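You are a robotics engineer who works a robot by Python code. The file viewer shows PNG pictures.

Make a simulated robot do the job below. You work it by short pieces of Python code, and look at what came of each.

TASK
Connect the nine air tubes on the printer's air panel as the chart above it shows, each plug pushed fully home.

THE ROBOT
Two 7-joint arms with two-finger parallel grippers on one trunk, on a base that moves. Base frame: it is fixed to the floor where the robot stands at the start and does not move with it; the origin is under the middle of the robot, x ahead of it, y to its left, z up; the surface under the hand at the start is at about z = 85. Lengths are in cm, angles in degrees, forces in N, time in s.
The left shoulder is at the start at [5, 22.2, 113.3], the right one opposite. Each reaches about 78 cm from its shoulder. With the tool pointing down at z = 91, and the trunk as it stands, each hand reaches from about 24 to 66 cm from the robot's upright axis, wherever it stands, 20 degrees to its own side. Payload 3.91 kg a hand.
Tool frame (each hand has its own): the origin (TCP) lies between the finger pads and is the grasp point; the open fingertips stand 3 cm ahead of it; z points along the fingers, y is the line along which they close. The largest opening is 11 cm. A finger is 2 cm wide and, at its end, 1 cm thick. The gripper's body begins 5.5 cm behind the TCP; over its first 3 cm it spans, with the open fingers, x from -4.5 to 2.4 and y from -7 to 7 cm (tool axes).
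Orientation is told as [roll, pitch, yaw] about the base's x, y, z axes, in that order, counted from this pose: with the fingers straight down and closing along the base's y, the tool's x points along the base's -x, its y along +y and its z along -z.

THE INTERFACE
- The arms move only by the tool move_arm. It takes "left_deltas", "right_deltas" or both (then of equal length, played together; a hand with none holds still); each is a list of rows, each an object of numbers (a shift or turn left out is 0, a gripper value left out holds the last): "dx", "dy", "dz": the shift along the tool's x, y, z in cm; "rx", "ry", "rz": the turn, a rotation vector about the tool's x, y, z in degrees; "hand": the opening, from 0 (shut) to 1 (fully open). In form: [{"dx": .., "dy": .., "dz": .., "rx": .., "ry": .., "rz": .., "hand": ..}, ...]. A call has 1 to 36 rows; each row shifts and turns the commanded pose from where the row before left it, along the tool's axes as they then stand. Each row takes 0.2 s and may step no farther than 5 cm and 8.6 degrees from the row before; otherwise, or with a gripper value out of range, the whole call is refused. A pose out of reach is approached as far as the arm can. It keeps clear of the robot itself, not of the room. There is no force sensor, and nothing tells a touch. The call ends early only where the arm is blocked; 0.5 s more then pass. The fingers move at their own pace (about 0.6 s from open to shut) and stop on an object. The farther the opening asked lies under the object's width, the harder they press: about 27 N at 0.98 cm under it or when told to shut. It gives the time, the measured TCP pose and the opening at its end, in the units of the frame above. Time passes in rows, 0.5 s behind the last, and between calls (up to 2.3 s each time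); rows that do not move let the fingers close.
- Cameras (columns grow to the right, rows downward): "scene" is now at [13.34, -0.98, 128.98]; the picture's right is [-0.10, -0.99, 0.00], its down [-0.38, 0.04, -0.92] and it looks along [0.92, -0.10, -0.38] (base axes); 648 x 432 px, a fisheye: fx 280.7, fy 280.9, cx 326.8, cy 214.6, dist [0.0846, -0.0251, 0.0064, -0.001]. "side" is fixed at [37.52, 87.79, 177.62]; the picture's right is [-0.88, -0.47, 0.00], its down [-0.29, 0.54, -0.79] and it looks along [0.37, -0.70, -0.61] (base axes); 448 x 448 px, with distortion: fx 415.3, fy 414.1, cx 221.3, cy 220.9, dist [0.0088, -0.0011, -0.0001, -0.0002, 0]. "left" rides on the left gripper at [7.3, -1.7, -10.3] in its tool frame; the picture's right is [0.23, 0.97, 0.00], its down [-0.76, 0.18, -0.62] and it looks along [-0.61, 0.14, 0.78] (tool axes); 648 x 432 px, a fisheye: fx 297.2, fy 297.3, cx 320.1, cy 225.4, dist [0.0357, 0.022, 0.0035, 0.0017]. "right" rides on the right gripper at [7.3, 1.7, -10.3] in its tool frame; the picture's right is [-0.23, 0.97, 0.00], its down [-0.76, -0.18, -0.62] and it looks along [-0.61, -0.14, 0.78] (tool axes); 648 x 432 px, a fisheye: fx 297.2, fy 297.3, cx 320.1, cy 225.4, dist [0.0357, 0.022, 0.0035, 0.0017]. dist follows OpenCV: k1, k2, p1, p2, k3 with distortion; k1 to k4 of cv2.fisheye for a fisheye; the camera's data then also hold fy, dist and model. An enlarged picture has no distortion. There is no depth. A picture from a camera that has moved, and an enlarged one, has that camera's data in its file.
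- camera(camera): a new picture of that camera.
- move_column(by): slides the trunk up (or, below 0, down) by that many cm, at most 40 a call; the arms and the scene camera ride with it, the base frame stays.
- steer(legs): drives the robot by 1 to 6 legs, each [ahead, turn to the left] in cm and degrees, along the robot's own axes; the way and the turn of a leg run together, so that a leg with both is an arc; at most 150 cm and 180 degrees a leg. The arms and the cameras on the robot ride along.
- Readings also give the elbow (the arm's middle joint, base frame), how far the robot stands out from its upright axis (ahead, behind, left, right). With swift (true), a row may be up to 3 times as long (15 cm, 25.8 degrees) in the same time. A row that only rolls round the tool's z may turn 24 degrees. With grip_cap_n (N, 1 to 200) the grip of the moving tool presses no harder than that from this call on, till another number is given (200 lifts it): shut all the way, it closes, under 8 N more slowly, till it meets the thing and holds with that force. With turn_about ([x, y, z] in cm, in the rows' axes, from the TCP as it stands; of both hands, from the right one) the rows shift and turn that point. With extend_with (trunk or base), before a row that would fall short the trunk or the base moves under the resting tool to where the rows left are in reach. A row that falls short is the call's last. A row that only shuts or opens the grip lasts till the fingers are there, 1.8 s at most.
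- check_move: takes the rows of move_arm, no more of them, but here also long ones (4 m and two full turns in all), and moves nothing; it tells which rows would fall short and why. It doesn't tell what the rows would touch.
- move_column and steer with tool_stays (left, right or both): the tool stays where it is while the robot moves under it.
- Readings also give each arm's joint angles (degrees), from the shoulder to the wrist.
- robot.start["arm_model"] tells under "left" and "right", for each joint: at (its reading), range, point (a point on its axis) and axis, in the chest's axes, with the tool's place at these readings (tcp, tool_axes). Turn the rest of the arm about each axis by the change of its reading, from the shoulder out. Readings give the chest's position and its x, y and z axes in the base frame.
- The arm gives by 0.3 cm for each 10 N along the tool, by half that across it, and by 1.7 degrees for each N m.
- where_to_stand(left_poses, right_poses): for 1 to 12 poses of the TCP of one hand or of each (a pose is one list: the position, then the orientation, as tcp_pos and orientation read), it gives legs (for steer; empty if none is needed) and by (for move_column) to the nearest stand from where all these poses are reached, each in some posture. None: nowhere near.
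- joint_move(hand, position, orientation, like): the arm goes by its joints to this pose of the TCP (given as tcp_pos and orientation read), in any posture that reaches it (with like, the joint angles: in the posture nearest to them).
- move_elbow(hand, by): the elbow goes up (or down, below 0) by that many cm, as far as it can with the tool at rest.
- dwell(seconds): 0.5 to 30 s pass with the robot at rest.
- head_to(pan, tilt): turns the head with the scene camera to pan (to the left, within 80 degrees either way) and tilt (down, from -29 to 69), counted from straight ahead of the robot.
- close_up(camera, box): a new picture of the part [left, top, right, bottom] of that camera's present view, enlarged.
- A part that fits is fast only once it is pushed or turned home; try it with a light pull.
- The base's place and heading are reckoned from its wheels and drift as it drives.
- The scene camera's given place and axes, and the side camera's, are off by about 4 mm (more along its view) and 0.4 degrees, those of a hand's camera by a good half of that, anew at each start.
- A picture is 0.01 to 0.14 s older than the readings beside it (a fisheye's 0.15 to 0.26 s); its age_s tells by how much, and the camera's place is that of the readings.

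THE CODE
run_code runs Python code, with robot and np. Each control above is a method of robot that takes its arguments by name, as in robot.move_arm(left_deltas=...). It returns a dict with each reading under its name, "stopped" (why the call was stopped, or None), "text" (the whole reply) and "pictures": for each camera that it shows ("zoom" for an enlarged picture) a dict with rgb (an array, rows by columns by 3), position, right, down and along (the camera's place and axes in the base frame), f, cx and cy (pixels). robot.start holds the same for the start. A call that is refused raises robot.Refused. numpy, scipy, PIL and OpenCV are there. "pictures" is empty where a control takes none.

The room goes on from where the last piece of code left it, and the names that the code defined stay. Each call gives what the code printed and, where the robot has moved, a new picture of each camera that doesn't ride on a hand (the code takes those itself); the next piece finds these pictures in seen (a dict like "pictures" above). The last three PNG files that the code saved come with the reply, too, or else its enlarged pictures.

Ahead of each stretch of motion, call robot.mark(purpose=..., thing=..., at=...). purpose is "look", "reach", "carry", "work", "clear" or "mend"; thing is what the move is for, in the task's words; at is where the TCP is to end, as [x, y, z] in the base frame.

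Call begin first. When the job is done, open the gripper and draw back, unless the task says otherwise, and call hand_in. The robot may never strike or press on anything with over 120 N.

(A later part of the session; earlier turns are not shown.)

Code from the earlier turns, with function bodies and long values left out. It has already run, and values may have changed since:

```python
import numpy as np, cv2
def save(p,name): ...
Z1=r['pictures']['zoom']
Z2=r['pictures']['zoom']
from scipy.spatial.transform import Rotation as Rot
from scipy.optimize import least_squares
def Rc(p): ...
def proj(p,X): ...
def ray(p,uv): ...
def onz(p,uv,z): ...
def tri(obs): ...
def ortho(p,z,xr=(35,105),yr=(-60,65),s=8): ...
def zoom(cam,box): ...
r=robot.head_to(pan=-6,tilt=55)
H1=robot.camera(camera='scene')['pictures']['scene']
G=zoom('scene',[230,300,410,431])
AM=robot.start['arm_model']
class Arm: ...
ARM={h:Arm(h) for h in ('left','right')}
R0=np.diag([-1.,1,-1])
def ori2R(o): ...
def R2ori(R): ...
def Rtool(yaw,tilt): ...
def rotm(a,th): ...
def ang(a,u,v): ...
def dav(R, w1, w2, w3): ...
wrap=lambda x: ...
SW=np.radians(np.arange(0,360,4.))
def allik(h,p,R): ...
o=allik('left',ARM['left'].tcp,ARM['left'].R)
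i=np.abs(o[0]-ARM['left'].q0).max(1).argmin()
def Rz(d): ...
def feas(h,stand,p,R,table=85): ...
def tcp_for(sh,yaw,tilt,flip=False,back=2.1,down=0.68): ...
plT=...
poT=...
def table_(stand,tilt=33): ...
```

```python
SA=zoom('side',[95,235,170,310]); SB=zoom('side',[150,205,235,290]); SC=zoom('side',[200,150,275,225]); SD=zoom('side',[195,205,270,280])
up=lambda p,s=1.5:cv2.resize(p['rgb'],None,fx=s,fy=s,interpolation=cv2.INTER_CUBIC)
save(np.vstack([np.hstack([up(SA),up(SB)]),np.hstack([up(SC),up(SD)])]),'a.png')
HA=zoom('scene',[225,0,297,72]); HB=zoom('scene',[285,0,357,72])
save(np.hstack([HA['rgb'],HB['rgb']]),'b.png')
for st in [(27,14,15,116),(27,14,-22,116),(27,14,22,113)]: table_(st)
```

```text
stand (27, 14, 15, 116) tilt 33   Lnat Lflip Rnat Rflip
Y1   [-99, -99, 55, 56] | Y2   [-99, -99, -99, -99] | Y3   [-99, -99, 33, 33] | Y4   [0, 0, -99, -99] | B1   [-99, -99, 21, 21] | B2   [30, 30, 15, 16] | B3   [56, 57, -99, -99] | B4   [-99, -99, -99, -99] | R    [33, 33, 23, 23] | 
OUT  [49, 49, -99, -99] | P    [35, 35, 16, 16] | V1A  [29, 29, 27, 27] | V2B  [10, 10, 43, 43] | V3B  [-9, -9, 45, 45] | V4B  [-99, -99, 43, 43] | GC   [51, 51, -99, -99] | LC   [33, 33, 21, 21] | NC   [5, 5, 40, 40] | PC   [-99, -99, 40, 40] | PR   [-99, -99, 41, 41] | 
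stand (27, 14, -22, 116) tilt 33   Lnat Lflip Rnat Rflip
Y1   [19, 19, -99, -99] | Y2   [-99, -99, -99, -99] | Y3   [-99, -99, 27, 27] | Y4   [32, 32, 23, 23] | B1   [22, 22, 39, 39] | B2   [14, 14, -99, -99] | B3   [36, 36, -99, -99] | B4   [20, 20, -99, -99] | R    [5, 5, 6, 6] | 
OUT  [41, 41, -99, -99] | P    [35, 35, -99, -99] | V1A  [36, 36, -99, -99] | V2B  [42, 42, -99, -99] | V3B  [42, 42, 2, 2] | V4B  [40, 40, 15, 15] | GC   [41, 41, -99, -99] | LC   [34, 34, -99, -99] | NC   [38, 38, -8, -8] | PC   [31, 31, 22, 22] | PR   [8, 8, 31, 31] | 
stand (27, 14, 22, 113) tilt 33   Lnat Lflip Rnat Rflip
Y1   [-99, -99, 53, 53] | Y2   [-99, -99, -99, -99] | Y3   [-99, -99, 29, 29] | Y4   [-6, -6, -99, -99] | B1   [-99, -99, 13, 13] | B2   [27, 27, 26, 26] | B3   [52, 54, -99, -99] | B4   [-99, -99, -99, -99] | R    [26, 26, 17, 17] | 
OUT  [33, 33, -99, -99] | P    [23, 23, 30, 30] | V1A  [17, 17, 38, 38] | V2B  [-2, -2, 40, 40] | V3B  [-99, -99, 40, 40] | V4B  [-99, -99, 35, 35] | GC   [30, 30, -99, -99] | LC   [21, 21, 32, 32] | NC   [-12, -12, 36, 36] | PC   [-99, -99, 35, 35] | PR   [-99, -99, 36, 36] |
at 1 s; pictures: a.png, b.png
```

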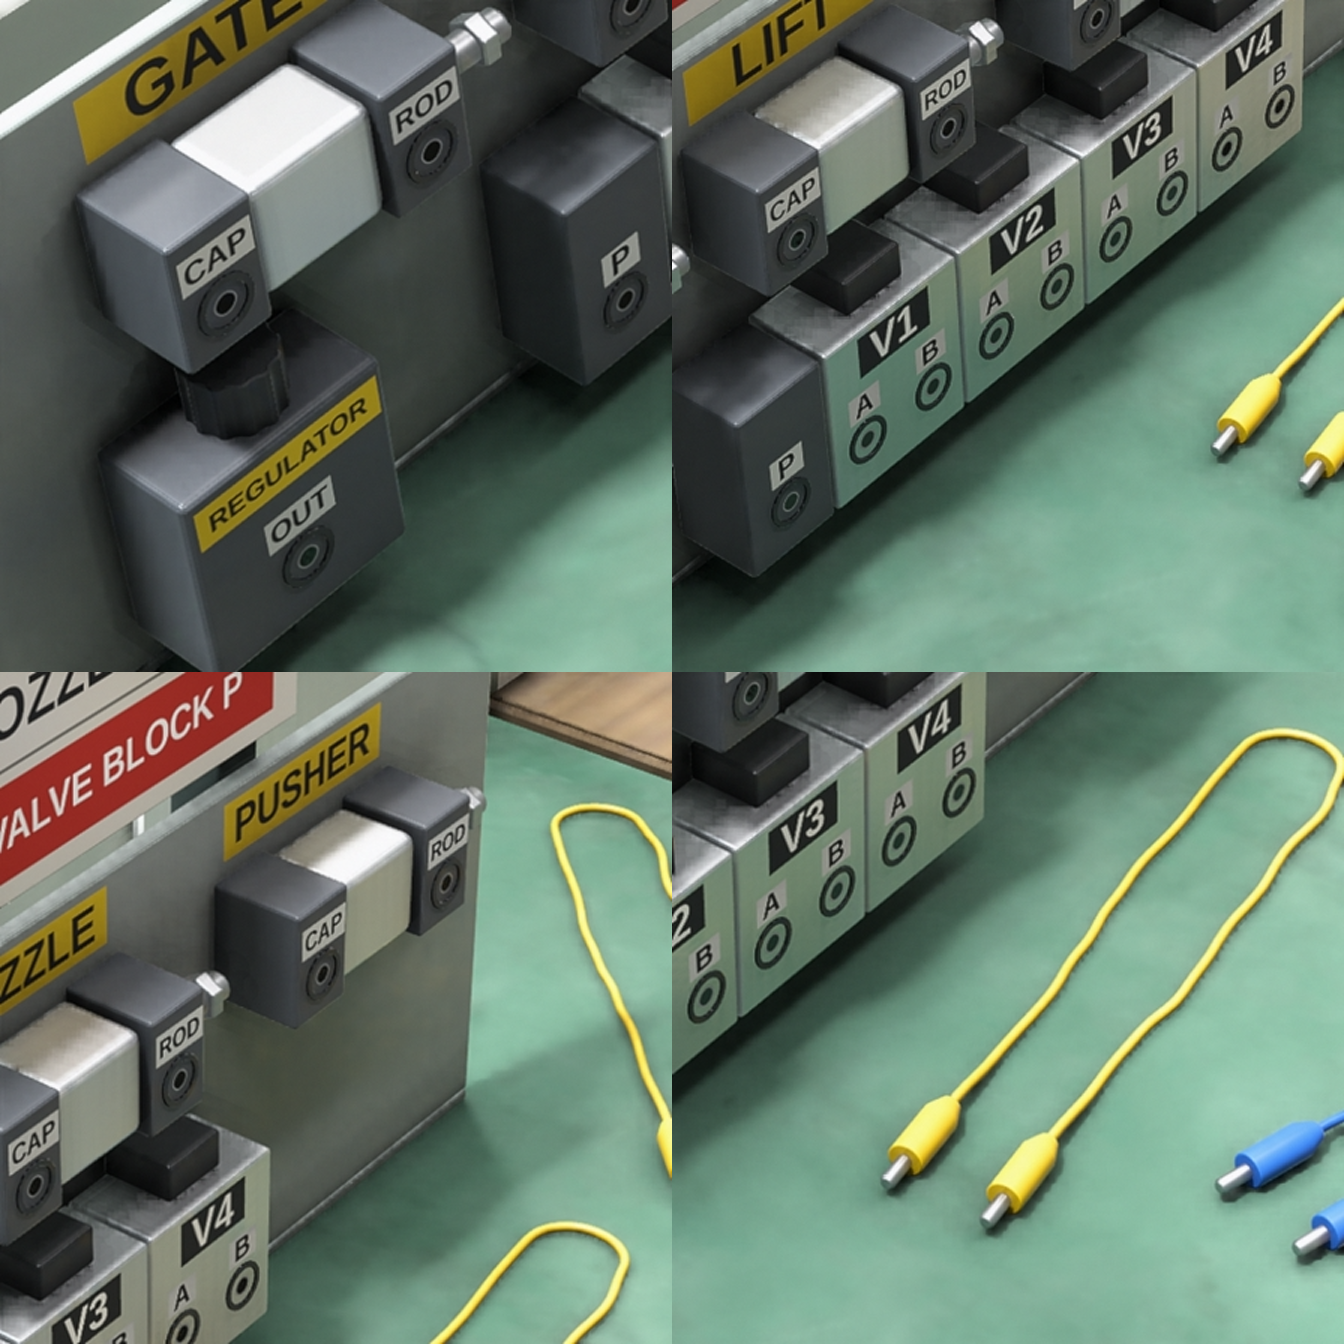

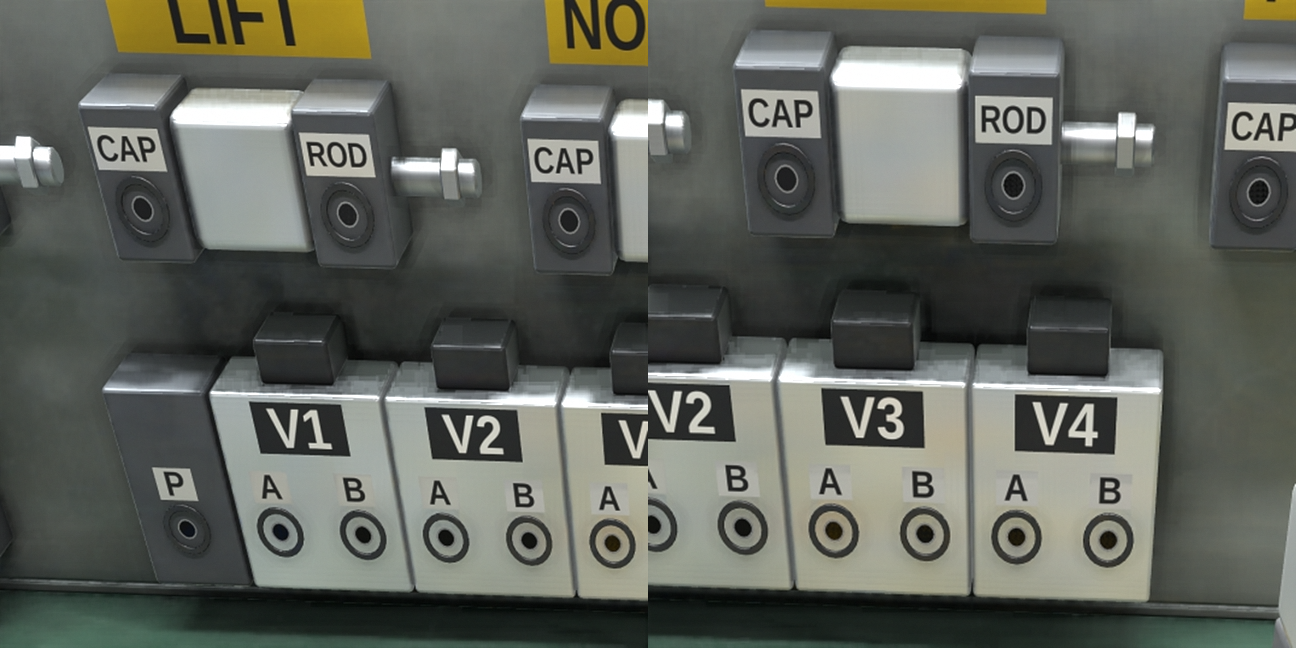

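```python
robot.mark(purpose='reach',thing='yellow air tube in front of the panel',at=[71.2,-6.7,100.0])
r=robot.steer(legs=[[14.5,31],[14.5,-30]]); print(r['text'])
r=robot.head_to(pan=-8,tilt=44); ST=r
print(r['text'])
```

```text
time: 4.9
left_tcp_pos: [70.06, 35.64, 99.89]
left_orientation: [0.1, 0.1, 2.7]
left_finger_gap: 10.97
left_joint angles: [91.1, 54.4, -80.7, 102.3, -87.2, 99.8, -131.7]
left_elbow: [48.99, 54.64, 114.07]
right_tcp_pos: [71.12, -4.94, 100.07]
right_orientation: [-0.1, 0.0, 2.5]
right_finger_gap: 10.98
right_joint angles: [89.2, 39.6, -78.1, 103.2, -88.0, 101.2, -116.2]
right_elbow: [57.96, -29.91, 113.48]
trunk travel left (down, up): [-37.5, 10.7]
robot x, y, heading: [26.69, 8.05, 2.6]
stands out: [49.1, 29.3, 51.9, 46.2]
chest position: [27.02, 8.2, 113.3]
chest axes: [[0.999, 0.0453, 0.0002], [-0.0453, 0.999, -0.0001], [-0.0002, 0.0001, 1.0]]
head pan, tilt: [-6.0, 55.0]
time: 6.0
left_tcp_pos: [70.31, 35.67, 100.01]
left_orientation: [0.0, -0.1, 2.6]
left_finger_gap: 10.97
left_joint angles: [91.1, 54.4, -80.7, 102.3, -87.2, 99.8, -131.7]
left_elbow: [48.99, 54.64, 114.07]
right_tcp_pos: [71.17, -4.95, 100.07]
right_orientation: [-0.1, 0.0, 2.5]
right_finger_gap: 10.98
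right_joint angles: [89.2, 39.6, -78.1, 103.2, -88.0, 101.2, -116.2]
right_elbow: [57.96, -29.91, 113.48]
trunk travel left (down, up): [-37.5, 10.7]
robot x, y, heading: [26.73, 8.06, 2.6]
stands out: [49.1, 29.3, 51.9, 46.2]
chest position: [27.08, 8.27, 113.25]
chest axes: [[0.999, 0.0448, 0.0], [-0.0448, 0.999, 0.0], [0.0, 0.0, 1.0]]
head pan, tilt: [-7.9, 44.1]
at 6 s; pictures: scene, side
```

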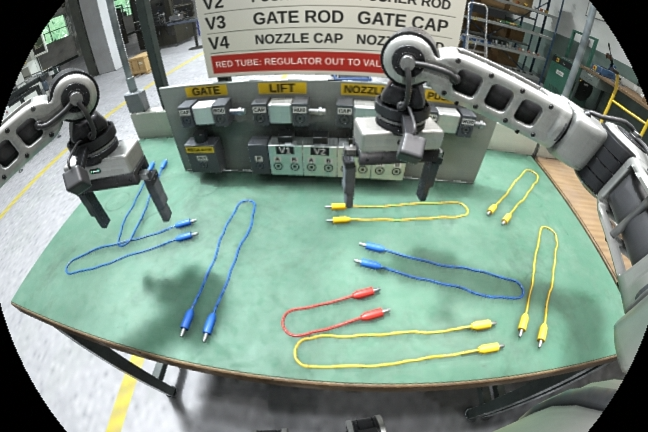

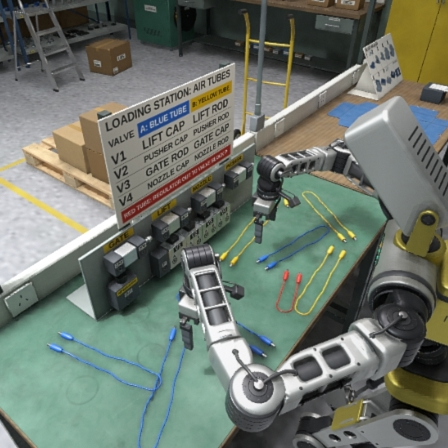

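```python
def cam(c): return robot.camera(camera=c)['pictures'][c]
print(robot.camera(camera='scene').keys())
C1=cam('scene'); print({a:(b if a!='rgb' else b.shape) for a,b in C1.items()})
ZA=zoom('scene',[165,85,273,193]); ZB=zoom('scene',[255,85,363,193]); ZC=zoom('scene',[370,95,478,203])
save(np.hstack([ZA['rgb'],ZB['rgb'],ZC['rgb']]),'a.png')
RL=cam('left');RR=cam('right'); save(np.vstack([RL['rgb'],RR['rgb']]),'b.png')
save(up(zoom('side',[300,300,447,447]),2),'c.png')
```

```text
dict_keys(['stopped', 'text', 'taken', 'pictures'])
{'position': array([ 39.31,   7.65, 125.59]), 'right': array([-0.09, -1.  ,  0.  ]), 'down': array([-0.69,  0.06, -0.72]), 'along': array([ 0.71, -0.07, -0.7 ]), 'f': 280.7, 'cx': 326.8, 'cy': 214.6, 'fy': 280.9, 'dist': array([ 0.08, -0.03,  0.01, -0.  ]), 'model': 'fisheye', 'age_s': 0.227, 'rgb': (432, 648, 3)}
at 6 s; pictures: a.png, b.png, c.png
```

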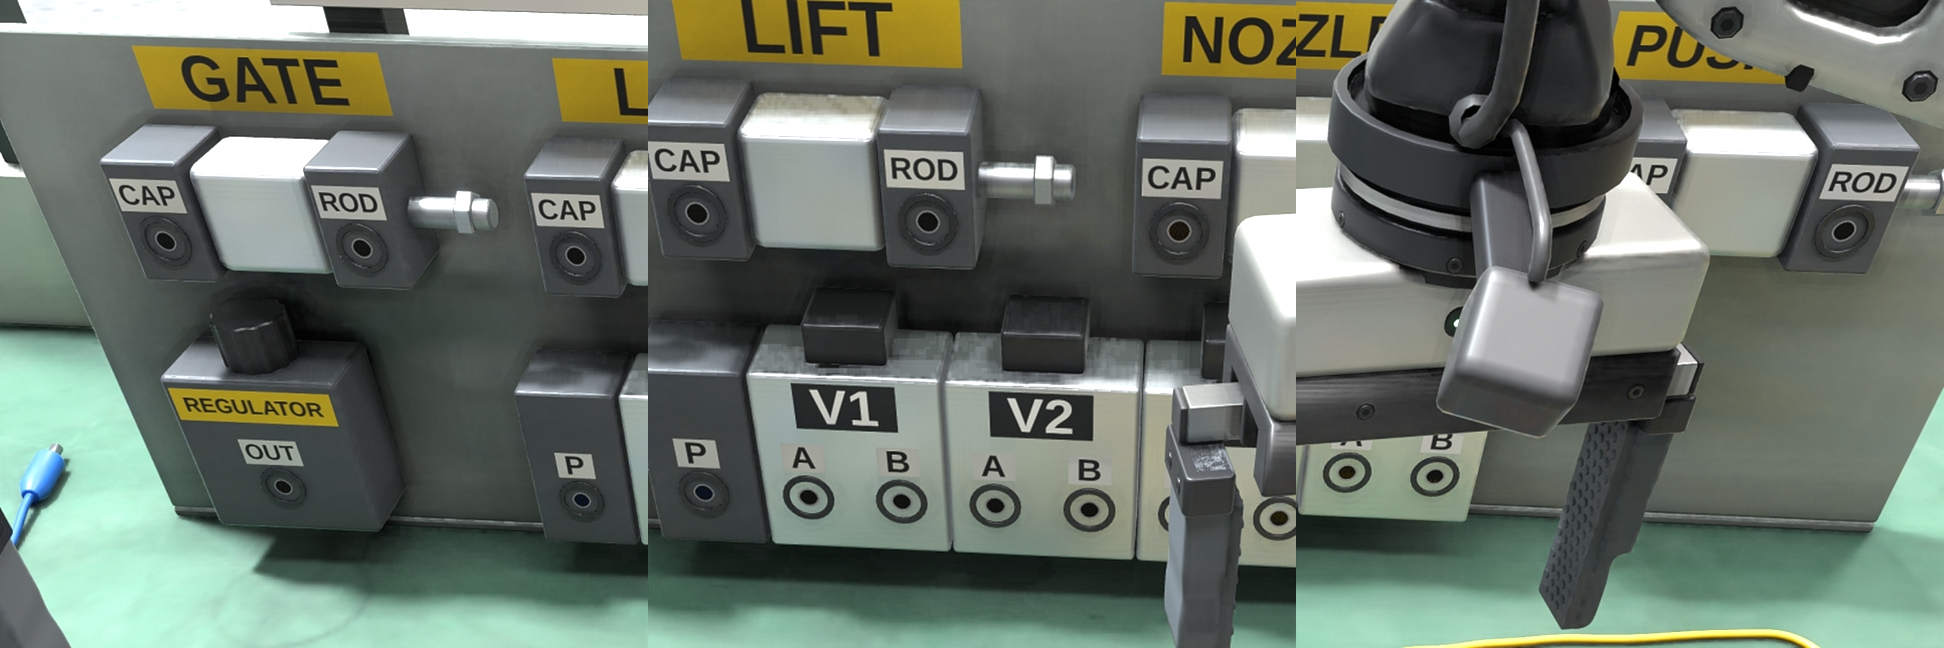

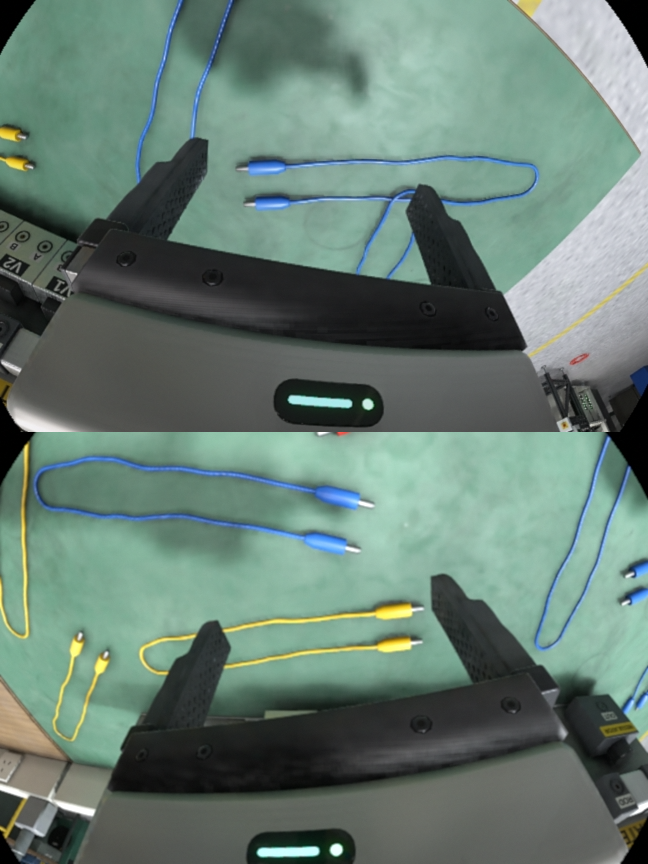

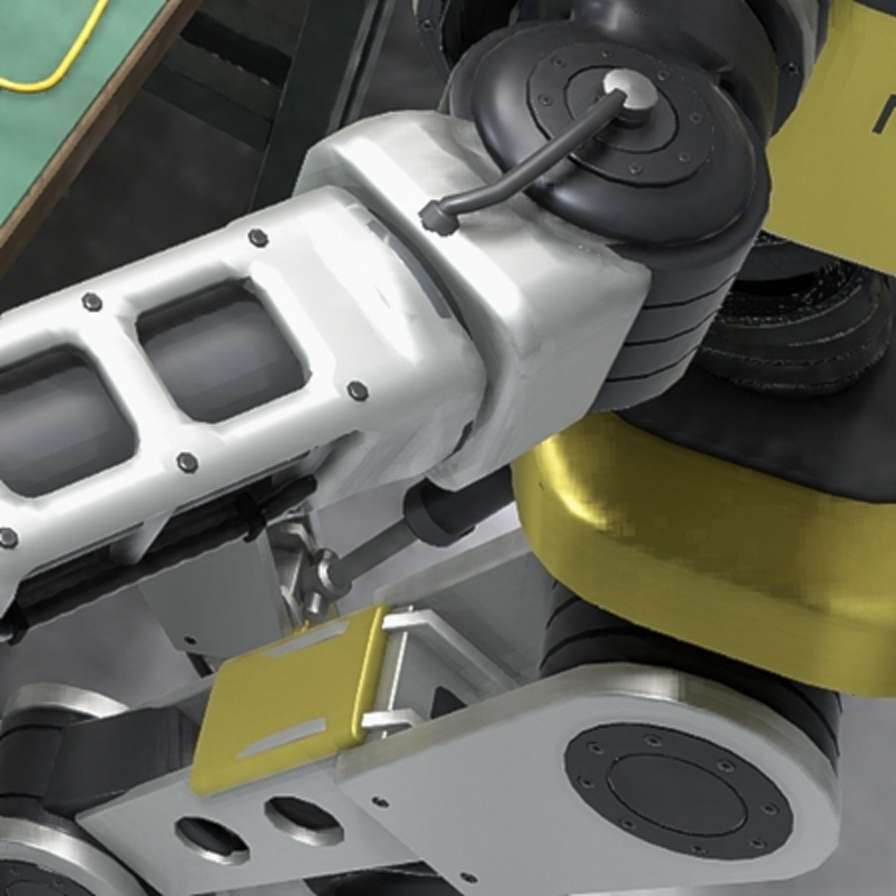

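```python
from scipy.ndimage import map_coordinates, gaussian_filter
from scipy.optimize import minimize
PN=['OUT','P','V1A','V1B','V2A','V2B','V3A','V3B','V4A','V4B','GC','GR','LC','LR','NC','NR','PC','PR']
U0=dict(zip(PN,[46.4,32.3,27.9,24.1,20.3,16.5,12.7,8.9,5.1,1.3,47.5,39.5,30.5,22.5,13.5,5.5,-3.5,-11.5]))
PYAW=-9.1
PORT={n:Rz(PYAW)@np.array([89.9,U0[n],90.1 if i<10 else 101.7]) for i,n in enumerate(PN)}
def find_port(p,X,yaw=None,search=1.0,dbg=None):
    yaw=PYAW if yaw is None else yaw
    eu=Rz(yaw)@np.array([0,-1.,0]); ev=np.array([0,0,-1.]); st=0.025; n=int((search+1.35)/st)
    g=np.arange(-n,n+1)*st; Uu,Vv=np.meshgrid(g,g); P=X+Uu.reshape(-1,1)*eu+Vv.reshape(-1,1)*ev
    c=proj(p,X)[0]; H,W=p['rgb'].shape[:2]
    if not(10<c[0]<W-10 and 10<c[1]<H-10) or (X-p['position'])@p['along']<=0: return None
    uv=proj(p,P).astype(np.float32).reshape(Uu.shape+(2,))
    im=cv2.remap(p['rgb'],uv[...,0],uv[...,1],cv2.INTER_CUBIC,borderMode=cv2.BORDER_REPLICATE)
    G=np.log(im.astype(np.float32).mean(2)+25); G=cv2.GaussianBlur(G,(0,0),1.2)
    gx=cv2.Sobel(G,cv2.CV_32F,1,0,ksize=3); gy=cv2.Sobel(G,cv2.CV_32F,0,1,ksize=3)
    m=np.hypot(gx,gy); s=np.minimum(1,0.5/np.maximum(m,1e-6)); gx*=s;gy*=s
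    k=int(1.25/st); kk=np.arange(-k,k+1); KX,KY=np.meshgrid(kk,kk); KR=np.hypot(KX,KY); S=0
    for r in np.arange(0.25,1.2,0.04)/st:
        w=np.exp(-0.5*((KR-r)/0.9)**2); w/=w.sum()
        S=S+(cv2.filter2D(gx,-1,(w*KX/np.maximum(KR,1)).astype(np.float32))+cv2.filter2D(gy,-1,(w*KY/np.maximum(KR,1)).astype(np.float32)))**2
    S2=np.where((np.abs(Uu)<=search)&(np.abs(Vv)<=search),S,0); j,i=np.unravel_index(S2.argmax(),S.shape)
    di=0.5*(S[j,i-1]-S[j,i+1])/(S[j,i-1]-2*S[j,i]+S[j,i+1]); dj=0.5*(S[j-1,i]-S[j+1,i])/(S[j-1,i]-2*S[j,i]+S[j+1,i])
    Y=X+(g[i]+di*st)*eu+(g[j]+dj*st)*ev
    if dbg is not None:
        t=im[max(j-54,0):j+54,max(i-54,0):i+54].copy(); t=cv2.resize(t,(108,108)); cv2.drawMarker(t,(54,54),(255,0,0),0,8,1); dbg.append(t)
    return proj(p,Y)[0],float(S[j,i]),Y-X
def sheet(L,n=12):
    L=list(L)
    while len(L)%n: L.append(np.zeros_like(L[0]))
    return np.vstack([np.hstack(L[i:i+n]) for i in range(0,len(L),n)])
OBS=[]; dbg=[]
def add_ports(p,cname,stand,names=None,search=1.0,thr=0.15,fix=None,verbose=True):
    out=[]
    for n in (names or PN):
        d=[]; o=find_port(fix(p) if fix else p,PORT[n],search=search,dbg=d)
        if o is None: continue
        ok=o[1]>thr; cv2.putText(d[0],n+('' if ok else ' x'),(2,12),0,0.4,(255,255,0),1); dbg.append(d[0])
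        if verbose: print(cname,n,round(o[1],2),o[2],end=' | ')
        if ok: out.append(dict(p=p,cam=cname,stand=stand,name=n,uv=o[0]))
    if verbose: print()
    return out
for p,c,s in [(Z1,'scene',0),(Z2,'scene',0),(HA,'scene',0),(HB,'scene',0),(SA,'side',0),(SB,'side',0),(SC,'side',0),(ZA,'scene',1),(ZB,'scene',1),(ZC,'scene',1)]:
    OBS+=add_ports(p,c,s,search=1.6)
save(sheet(dbg),'a.png')
```

```text
scene OUT 1.3 [ 0.1   0.62 -0.46] | scene P 1.26 [ 0.07  0.44 -0.52] | scene V1A 2.94 [ 0.08  0.51 -0.55] | scene V1B 2.96 [ 0.08  0.49 -0.57] | scene V2A 2.95 [ 0.07  0.47 -0.59] | scene V2B 2.95 [ 0.07  0.44 -0.6 ] | scene GC 1.25 [ 0.09  0.57 -0.19] | scene GR 1.31 [ 0.05  0.32 -0.22] | scene LC 1.18 [ 0.07  0.46 -0.26] | scene LR 1.22 [ 0.04  0.22 -0.3 ] | 
scene V2B 2.86 [ 0.07  0.45 -0.58] | scene V3A 2.85 [ 0.07  0.43 -0.6 ] | scene V3B 2.74 [ 0.07  0.41 -0.61] | scene V4A 2.85 [ 0.06  0.4  -0.63] | scene V4B 2.86 [ 0.06  0.37 -0.65] | scene NC 1.15 [ 0.06  0.38 -0.32] | scene NR 1.16 [ 0.02  0.14 -0.36] | scene PC 1.17 [ 0.05  0.3  -0.39] | scene PR 1.11 [0.01 0.08 1.45] | 
scene P 1.12 [ 0.04  0.27 -0.5 ] | scene V1A 2.57 [ 0.06  0.35 -0.55] | scene V1B 2.55 [ 0.05  0.33 -0.57] | scene V2A 2.53 [ 0.05  0.31 -0.6 ] | scene V2B 2.46 [ 0.05  0.29 -0.63] | scene V3A 2.54 [ 0.04  0.27 -0.67] | scene LC 1.02 [ 0.04  0.26 -0.24] | scene LR 1.04 [ 0.01  0.03 -0.3 ] | scene NC 1.0 [ 0.03  0.19 -0.37] | 
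scene V2B 2.44 [ 0.04  0.27 -0.63] | scene V3A 2.49 [ 0.04  0.25 -0.66] | scene V3B 2.5 [ 0.04  0.23 -0.7 ] | scene V4A 2.46 [ 0.03  0.21 -0.72] | scene V4B 2.49 [ 0.03  0.19 -0.76] | scene NC 1.05 [ 0.03  0.17 -0.37] | scene NR 1.04 [-0.01 -0.07 -0.43] | scene PC 1.05 [ 0.01  0.07 -0.49] | 
side OUT 1.54 [0.   0.02 0.93] | side P 1.6 [-0.   -0.01  0.87] | side GC 1.48 [-0.   -0.02  0.98] | side GR 1.44 [-0.03 -0.19  0.95] | side LC 0.77 [0.01 0.05 0.93] | 
side P 1.6 [-0.   -0.01  0.87] | side V1A 2.61 [0.02 0.11 0.85] | side V1B 2.79 [0.02 0.12 0.83] | side V2A 2.7 [0.02 0.14 0.81] | side V2B 2.87 [0.02 0.15 0.8 ] | side V3A 2.93 [0.02 0.15 0.78] | side V3B 3.05 [0.03 0.16 0.76] | side V4A 3.29 [0.03 0.17 0.74] | side V4B 3.41 [0.03 0.18 0.73] | side LC 1.54 [0.01 0.05 0.93] | side LR 1.66 [-0.02 -0.12  0.89] | side NC 1.48 [0.01 0.09 0.86] | 
side V4B 3.31 [0.03 0.18 0.73] | side NC 1.49 [0.01 0.09 0.85] | side NR 1.54 [-0.02 -0.1   0.83] | side PC 1.48 [0.02 0.12 0.81] | side PR 1.49 [-0.01 -0.07  0.77] | 
scene OUT 1.21 [0.22 1.36 1.46] | scene P 1.2 [ 0.06  0.39 -0.55] | scene GC 1.21 [ 0.09  0.54 -0.13] | scene GR 1.1 [ 0.04  0.28 -0.19] | scene LC 1.09 [ 0.06  0.4  -0.25] | 
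scene P 1.09 [ 0.06  0.39 -0.58] | scene V1A 2.58 [ 0.07  0.44 -0.62] | scene V1B 2.44 [ 0.06  0.4  -0.65] | scene V2A 2.37 [ 0.06  0.36 -0.68] | scene V2B 2.38 [ 0.05  0.32 -0.71] | scene V3A 0.26 [-0.04 -0.27  1.82] | scene LC 1.05 [ 0.06  0.39 -0.26] | scene LR 1.1 [ 0.02  0.11 -0.32] | scene NC 1.04 [ 0.03  0.21 -0.39] | 
scene V4A 2.4 [ 0.03  0.21 -0.8 ] | scene V4B 2.41 [ 0.02  0.15 -0.83] | scene NR 0.37 [0.07 0.45 0.19] | scene PC 0.56 [-0.13 -0.79  1.52] | scene PR 1.11 [-0.05 -0.29 -0.57] |
at 6 s; pictures: a.png
```

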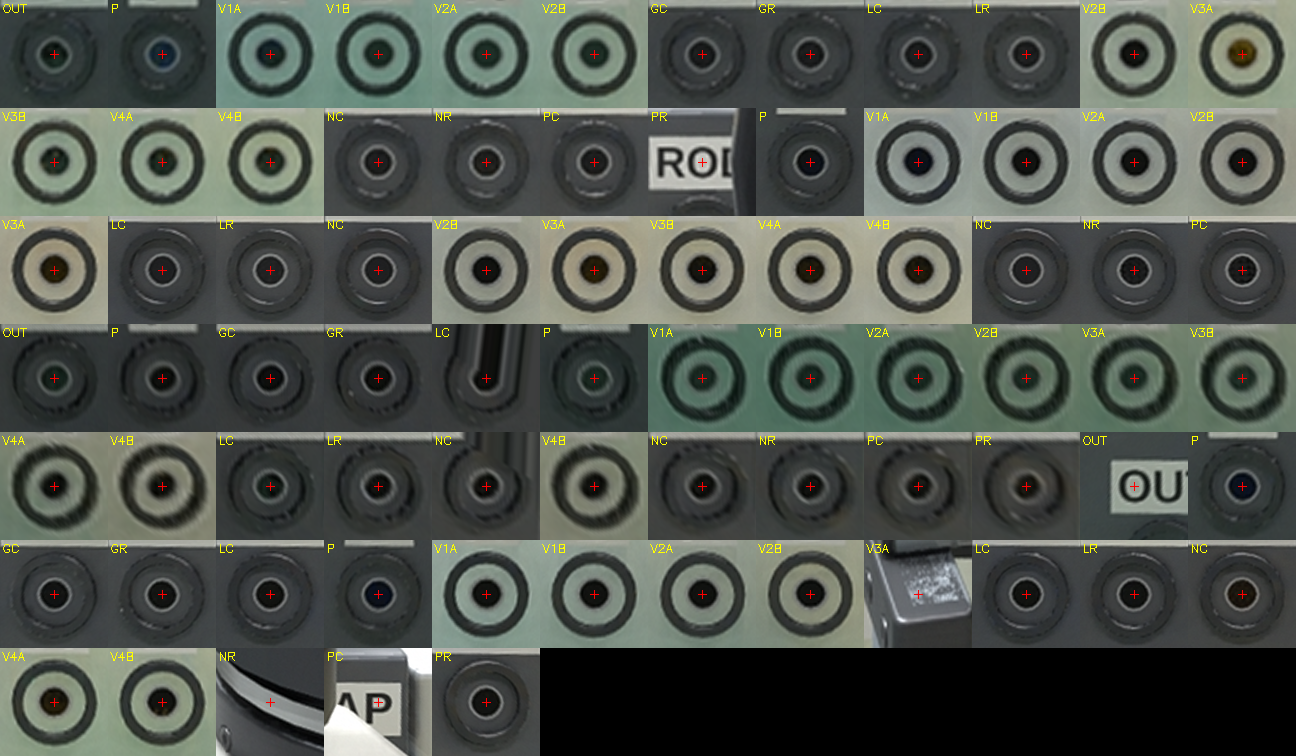

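```python
def find_port(p,X,yaw=None,search=1.0,dbg=None):
    yaw=PYAW if yaw is None else yaw
    eu=Rz(yaw)@np.array([0,-1.,0]); ev=np.array([0,0,-1.]); st=0.02; n=int((search+1.45)/st)
    g=np.arange(-n,n+1)*st; Uu,Vv=np.meshgrid(g,g); P=X+Uu.reshape(-1,1)*eu+Vv.reshape(-1,1)*ev
    if (X-p['position'])@p['along']<=0: return None
    c=proj(p,X)[0]; H,W=p['rgb'].shape[:2]
    if not(22<c[0]<W-22 and 22<c[1]<H-22): return None
    uv=proj(p,P).astype(np.float32).reshape(Uu.shape+(2,))
    im=cv2.remap(p['rgb'],uv[...,0],uv[...,1],cv2.INTER_CUBIC,borderMode=cv2.BORDER_REPLICATE)
    G=np.log(im.astype(np.float32).mean(2)+25); G=cv2.GaussianBlur(G,(0,0),1.2)
    gx=cv2.Sobel(G,cv2.CV_32F,1,0,ksize=3); gy=cv2.Sobel(G,cv2.CV_32F,0,1,ksize=3)
    m=np.hypot(gx,gy); s=np.minimum(1,0.4/np.maximum(m,1e-6)); gx*=s;gy*=s
    k=int(0.62/st); kk=np.arange(-k,k+1); KX,KY=np.meshgrid(kk,kk); KR=np.hypot(KX,KY); S=0; Sg=0
    for r in np.arange(0.28,0.53,0.03)/st:
        w=np.exp(-0.5*((KR-r)/0.9)**2); w/=w.sum()
        f=cv2.filter2D(gx,-1,(w*KX/np.maximum(KR,1)).astype(np.float32))+cv2.filter2D(gy,-1,(w*KY/np.maximum(KR,1)).astype(np.float32))
        S=S+f**2
        if r*st<0.38: Sg=Sg+f
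    S2=np.where((np.abs(Uu)<=search)&(np.abs(Vv)<=search)&(Sg>0),S,0); j,i=np.unravel_index(S2.argmax(),S.shape)
    if S2[j,i]<=0: return None
    di=np.clip(0.5*(S[j,i-1]-S[j,i+1])/(S[j,i-1]-2*S[j,i]+S[j,i+1]),-1,1); dj=np.clip(0.5*(S[j-1,i]-S[j+1,i])/(S[j-1,i]-2*S[j,i]+S[j+1,i]),-1,1)
    Y=X+(g[i]+di*st)*eu+(g[j]+dj*st)*ev
    if dbg is not None:
        t=im[max(j-66,0):j+66,max(i-66,0):i+66].copy(); t=cv2.resize(t,(108,108)); cv2.drawMarker(t,(54,54),(255,0,0),0,8,1); dbg.append(t)
    return proj(p,Y)[0],float(S[j,i]),Y-X
def zoom_at(c,full,X,half=None):
    uv=proj(full,X); ctr=(uv.max(0)+uv.min(0))/2; H,W=full['rgb'].shape[:2]
    h=max(half or W/12,(uv.max(0)-uv.min(0)).max()/2*1.15); h=min(h,H/2-1)
    cx=np.clip(ctr[0],h,W-h);cy=np.clip(ctr[1],h,H-h)
    return zoom(c,[cx-h,cy-h,cx+h,cy+h])
OBS=[];dbg=[]
for p,c,s in [(Z1,'scene',0),(Z2,'scene',0),(HA,'scene',0),(HB,'scene',0),(SA,'side',0),(SB,'side',0),(SC,'side',0),(ZA,'scene',1),(ZB,'scene',1),(ZC,'scene',1)]:
    OBS+=add_ports(p,c,s,search=1.1,thr=0.2,verbose=False)
LP=zoom_at('left',RL,[PORT['V1A'],PORT['V2B']]); RP=zoom_at('right',RR,[PORT['OUT'],PORT['GC']])
OBS+=add_ports(LP,'left',1,thr=0.2,search=1.2); OBS+=add_ports(RP,'right',1,thr=0.2,search=1.2)
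save(sheet(dbg),'a.png'); save(np.hstack([LP['rgb'],RP['rgb']]),'b.png')
# ---- plug model
PL=dict(r=0.8,L=2.7,Lt=3.5,r2=0.47,pin=1.4,pr=0.32)
def dirv(yaw,pit=0): return np.array([np.cos(np.radians(yaw))*np.cos(np.radians(pit)),np.sin(np.radians(yaw))*np.cos(np.radians(pit)),np.sin(np.radians(pit))])
def circ(c,d,r,n=48):
    u=np.cross(d,[0,0,1.]); u/=np.linalg.norm(u); v=np.cross(u,d); t=np.arange(n)*2*np.pi/n
    return c+r*(np.cos(t)[:,None]*u+np.sin(t)[:,None]*v)
def body_pts(sh,d,P=None):
    P=P or PL
    return np.vstack([circ(sh,d,P['r']),circ(sh-P['L']*d,d,P['r']),circ(sh-P['Lt']*d,d,P['r2'])])
def pin_pts(sh,d): return np.vstack([circ(sh,d,PL['pr'],24),circ(sh+(PL['pin']-0.1)*d,d,PL['pr'],24),circ(sh+PL['pin']*d,d,PL['pr']-0.1,24)])
def hull(p,pts):
    uv=proj(p,pts); idx=cv2.convexHull(uv.astype(np.float32),returnPoints=False)[:,0]; return uv[idx]
def sdist(H,Q):
    E=np.roll(H,-1,0)-H; N=np.stack([E[:,1],-E[:,0]],1); N/=np.maximum(np.linalg.norm(N,axis=1,keepdims=True),1e-9)
    if ((H-H.mean(0))*N).sum()<0: N=-N
    return (Q@N.T-(H*N).sum(1)).max(1)
def chroma(im,col):
    f=im.astype(np.float32); R_,G_,B_=f[...,0],f[...,1],f[...,2]
    if col=='Y': return (R_-B_)/(R_+G_+B_+120)*3
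    if col=='B': return (B_-G_)/(R_+G_+B_+120)*4
    return (R_-G_)/(R_+G_+B_+120)*2
THR={'Y':0.2,'B':0.12,'R':0.12}
def edge_pts(p,sh,d,col,w=0.3,n=90,mask=None):
    key='ch'+col
    if key not in p: p[key]=cv2.GaussianBlur(chroma(p['rgb'],col),(0,0),0.7); p['f32']=cv2.GaussianBlur(p['rgb'].astype(np.float32),(0,0),0.7)
    H=hull(p,body_pts(sh,d)); Hc=np.vstack([H,H[:1]]); seg=np.linalg.norm(np.diff(Hc,axis=0),axis=1); cs=np.r_[0,np.cumsum(seg)]
    t=np.linspace(0,cs[-1],n,endpoint=False); Q=np.stack([np.interp(t,cs,Hc[:,0]),np.interp(t,cs,Hc[:,1])],1)
    k=np.searchsorted(cs,t,side='right')-1; E=np.diff(Hc,axis=0)[k]; N=np.stack([E[:,1],-E[:,0]],1); N/=np.linalg.norm(N,axis=1,keepdims=True)
    if ((Q-H.mean(0))*N).sum()<0: N=-N
    sc=np.linalg.norm(np.diff(proj(p,[sh,sh+p['right']*0.1]),axis=0))*10
    W=max(w*sc,3); s=np.arange(-W-3,W+3.01,0.5); XY=Q[:,None]+s[None,:,None]*N[:,None]
    co=[XY[...,1],XY[...,0]]; V=map_coordinates(p[key],co,order=1,cval=9)
    C=np.stack([map_coordinates(p['f32'][...,c],co,order=1) for c in range(3)],-1); G=np.linalg.norm(np.gradient(C,axis=1),axis=2)
    out=[]
    for i in range(n):
        ins=V[i]>THR[col]; tr=np.where(ins[:-1]&~ins[1:])[0]; tr=tr[(tr>=6)&(tr<len(s)-7)]
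        tr=[j for j in tr if ins[j-4:j].all() and not ins[j+1:j+6].any()]
        if not len(tr) or V[i].max()>8: continue
        j=min(tr,key=lambda j:abs(s[j])); a=max(j-4,1); g=G[i,a:j+4]; jj=a+g.argmax(); den=G[i,jj-1]-2*G[i,jj]+G[i,jj+1]
        off=np.clip(0.5*(G[i,jj-1]-G[i,jj+1])/den,-1,1) if den<0 else 0
        out.append(Q[i]+(s[jj]+0.5*off)*N[i])
    out=np.array(out).reshape(-1,2)
    if mask is not None and len(out): out=out[mask(out)]
    return out,sc
def fit_flat(views,sh,yaw,col,z=None,coarse=True):
    z=sh[2] if z is None else z; x=np.array([sh[0],sh[1],yaw],float)
    if coarse:
        p=views[0]; m=(chroma(p['rgb'],col)>THR[col]).astype(np.float32)
        ii,jj=np.meshgrid(np.linspace(-3.1,-0.2,8),np.linspace(-0.55,0.55,5)); I=np.c_[ii.ravel(),jj.ravel()]
        O=np.array([(a,b) for a in np.linspace(-3.2,0,5) for b in (-1.5,1.5)]+[(0.9,0.6),(0.9,-0.6),(1.2,0),(-4.3,0.7),(-4.3,-0.7)])
        gr=np.arange(-1.6,1.61,0.2); best=(-9,None)
        for dy in range(-20,21,5):
            Rm=Rz(yaw+dy)[:2,:2]; DX,DY=np.meshgrid(gr,gr); base=np.c_[DX.ravel()+sh[0],DY.ravel()+sh[1]]; sc_=0
            for T,wt in ((I,1),(O,-0.7)):
                pts=(base[:,None]+T@Rm.T).reshape(-1,2); uv=proj(p,np.c_[pts,np.full(len(pts),z)])
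                sc_=sc_+wt*map_coordinates(m,[uv[:,1],uv[:,0]],order=1).reshape(len(base),-1).mean(1)
            i=sc_.argmax()
            if sc_[i]>best[0]: best=(sc_[i],np.r_[base[i],yaw+dy])
        x=best[1]
    for w in (0.45,0.25,0.12):
        EP=[edge_pts(p,np.r_[x[:2],z],dirv(x[2]),col,w) for p in views]
        if sum(len(e[0]) for e in EP)<15: return None
        f=lambda x:np.concatenate([sdist(hull(p,body_pts(np.r_[x[:2],z],dirv(x[2]))),e)/sc for p,(e,sc) in zip(views,EP) if len(e)])
        s=least_squares(f,x,loss='cauchy',f_scale=0.03,diff_step=None,x_scale=[1,1,20]); x=s.x
    return dict(sh=np.r_[x[:2],z],yaw=x[2],n=len(s.fun),res=float(np.median(np.abs(s.fun))),bias=float(np.median(s.fun)),EP=EP)
def draw_plug(p,sh,d,e=None,size=216):
    S=3; im=p['rgb']; H=hull(p,body_pts(sh,d)); Hp=hull(p,pin_pts(sh,d)); al=np.vstack([H,Hp]); c=(al.max(0)+al.min(0))/2; h=(al.max(0)-al.min(0)).max()*0.7
    k=size/(2*h); M=np.array([[k,0,size/2-k*c[0]],[0,k,size/2-k*c[1]]]); t=cv2.warpAffine(im,M,(size,size),flags=cv2.INTER_CUBIC)
    T=lambda q:np.round((q*k+M[:,2])*8).astype(np.int32)
    for q in (H,Hp): cv2.polylines(t,[T(q)],True,(255,0,255),1,cv2.LINE_AA,3)
    if e is not None:
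        for q in T(e): cv2.circle(t,tuple(int(v) for v in q),8,(0,0,0),-1,cv2.LINE_AA,3)
    return t
tips={'Y1a':(83.8,2.8,90),'Y1b':(79.8,3.0,90),'Y2a':(78.5,-33.7,124),'Y2b':(75,-35.7,124),'Y3a':(50.7,-26,140),'Y3b':(48,-29,140),'Y4a':(54,-22,-90),'Y4b':(50,-21.8,-90),'B1a':(73.3,-2.8,65),'B1b':(69.5,-1,65),'B2a':(56.5,27.5,175),'B2b':(56,23.5,175),'B3a':(82.3,30.5,-72),'B3b':(78.3,29.3,-72),'B4a':(108.5,51,0),'B4b':(108.5,47,0),'Ra':(63.3,-4.2,-80),'Rb':(59.3,-4.7,-80)}
PLUG={n:dict(sh=np.array([x,y,85.8])-1.4*dirv(w),yaw=w) for n,(x,y,w) in tips.items()}
SIDE=cam('side'); PV=[]; dbg=[]
for c,full,groups in [('scene',C1,['Y1','Y2','Y3','Y4','B1','B2','B3','R']),('side',SIDE,['Y1','Y3','Y4','B1','B4','R']),('left',RL,['B3','Y1']),('right',RR,['Y1','B1','Y2','B3'])]:
    for g in groups:
        ns=[g+'a',g+'b']; p=zoom_at(c,full,np.vstack([body_pts(PLUG[n]['sh'],dirv(PLUG[n]['yaw'])) for n in ns]))
        for n in ns:
            o=fit_flat([p],PLUG[n]['sh'],PLUG[n]['yaw'],n[0])
            if o is None: print(c,n,'none'); continue
            print(c,n,o['sh'],round(o['yaw'],1),o['n'],round(o['res'],3),round(o['bias'],3))
            t=draw_plug(p,o['sh'],dirv(o['yaw']),o['EP'][0][0],180); cv2.putText(t,c+n,(2,12),0,0.45,(255,0,0),1); dbg.append(t); PV.append((c,n,p,o))
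save(sheet(dbg,8),'c.png')
```

```text
left V1A 0.0 [0.19 1.16 0.88] | left V1B 0.23 [-0.05 -0.31  1.02] | left V2A 0.61 [-0.12 -0.75 -0.51] | left V2B 0.65 [-0.13 -0.81 -0.53] | 
right OUT 0.81 [ 0.01  0.06 -0.16] | right GR 0.84 [-0.02 -0.14  0.13] | right LC 0.0 [-0.15 -0.95  1.03] | 
scene Y1a [82.2   2.59 85.8 ] 88.0 52 0.013 -0.008
scene Y1b [78.22  2.72 85.8 ] 87.5 50 0.013 -0.002
scene Y2a [ 77.93 -32.97  85.8 ] 116.8 50 0.05 -0.043
scene Y2b [ 74.56 -35.15  85.8 ] 125.1 44 0.016 -0.01
scene Y3a [ 50.32 -25.31  85.8 ] 136.2 39 0.013 -0.001
scene Y3b [ 47.59 -28.19  85.8 ] 136.3 39 0.014 -0.0
scene Y4a [ 52.9  -19.68  85.8 ] -95.3 34 0.007 0.0
scene Y4b [ 48.93 -19.39  85.8 ] -95.1 42 0.016 -0.005
scene B1a [71.24 -2.62 85.8 ] 65.6 65 0.017 -0.017
scene B1b [67.81 -1.13 85.8 ] 67.2 44 0.01 -0.004
scene B2a [56.9  28.44 85.8 ] 169.3 44 0.009 -0.004
scene B2b [56.06 24.52 85.8 ] 169.4 41 0.006 -0.001
scene B3a [80.8  32.81 85.8 ] -72.8 45 0.014 -0.005
scene B3b [76.69 31.22 85.8 ] -73.3 47 0.009 -0.005
scene Ra [61.88 -1.87 85.8 ] -80.6 46 0.011 -0.002
scene Rb [57.96 -2.57 85.8 ] -80.6 46 0.011 -0.004
side Y1a [83.52  1.9  85.8 ] 91.6 64 0.064 -0.056
side Y1b [79.67  1.51 85.8 ] 91.8 48 0.037 -0.009
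side Y3a [ 51.33 -26.7   85.8 ] 135.9 40 0.012 -0.002
side Y3b [ 48.78 -29.5   85.8 ] 130.4 59 0.07 -0.065
side Y4a [ 53.79 -20.78  85.8 ] -92.8 80 0.042 -0.035
side Y4b [ 50.05 -20.88  85.8 ] -90.2 52 0.043 -0.043
side B1a [72.4  -3.78 85.8 ] 75.1 63 0.053 -0.042
side B1b [68.81 -2.07 85.8 ] 65.8 53 0.018 -0.01
side B4a [106.9   50.94  85.8 ] -1.3 62 0.037 -0.021
side B4b [107.09  47.08  85.8 ] 2.1 56 0.016 -0.008
side Ra [62.98 -2.77 85.8 ] -82.0 50 0.022 -0.007
side Rb [59.03 -3.47 85.8 ] -81.5 51 0.025 -0.011
left B3a [80.63 32.01 85.8 ] -71.3 47 0.01 -0.003
left B3b [76.79 30.76 85.8 ] -71.8 47 0.01 -0.001
left Y1a [82.28  2.49 85.8 ] 91.1 49 0.024 -0.014
left Y1b [78.53  2.04 85.8 ] 92.2 48 0.04 -0.02
right Y1a [82.58  2.09 85.8 ] 95.1 61 0.039 -0.027
right Y1b [78.61  2.15 85.8 ] 87.9 50 0.009 -0.002
right B1a [71.55 -3.21 85.8 ] 66.0 50 0.008 -0.002
right B1b [68.07 -1.68 85.8 ] 66.8 50 0.008 0.001
right Y2a [ 78.07 -34.15  85.8 ] 122.7 45 0.024 -0.011
right Y2b [ 74.86 -36.39  85.8 ] 118.2 44 0.034 -0.013
right B3a [81.28 32.17 85.8 ] -69.0 45 0.022 -0.009
right B3b [77.19 31.28 85.8 ] -73.5 41 0.015 -0.004
at 6 s; pictures: a.png, b.png, c.png
```

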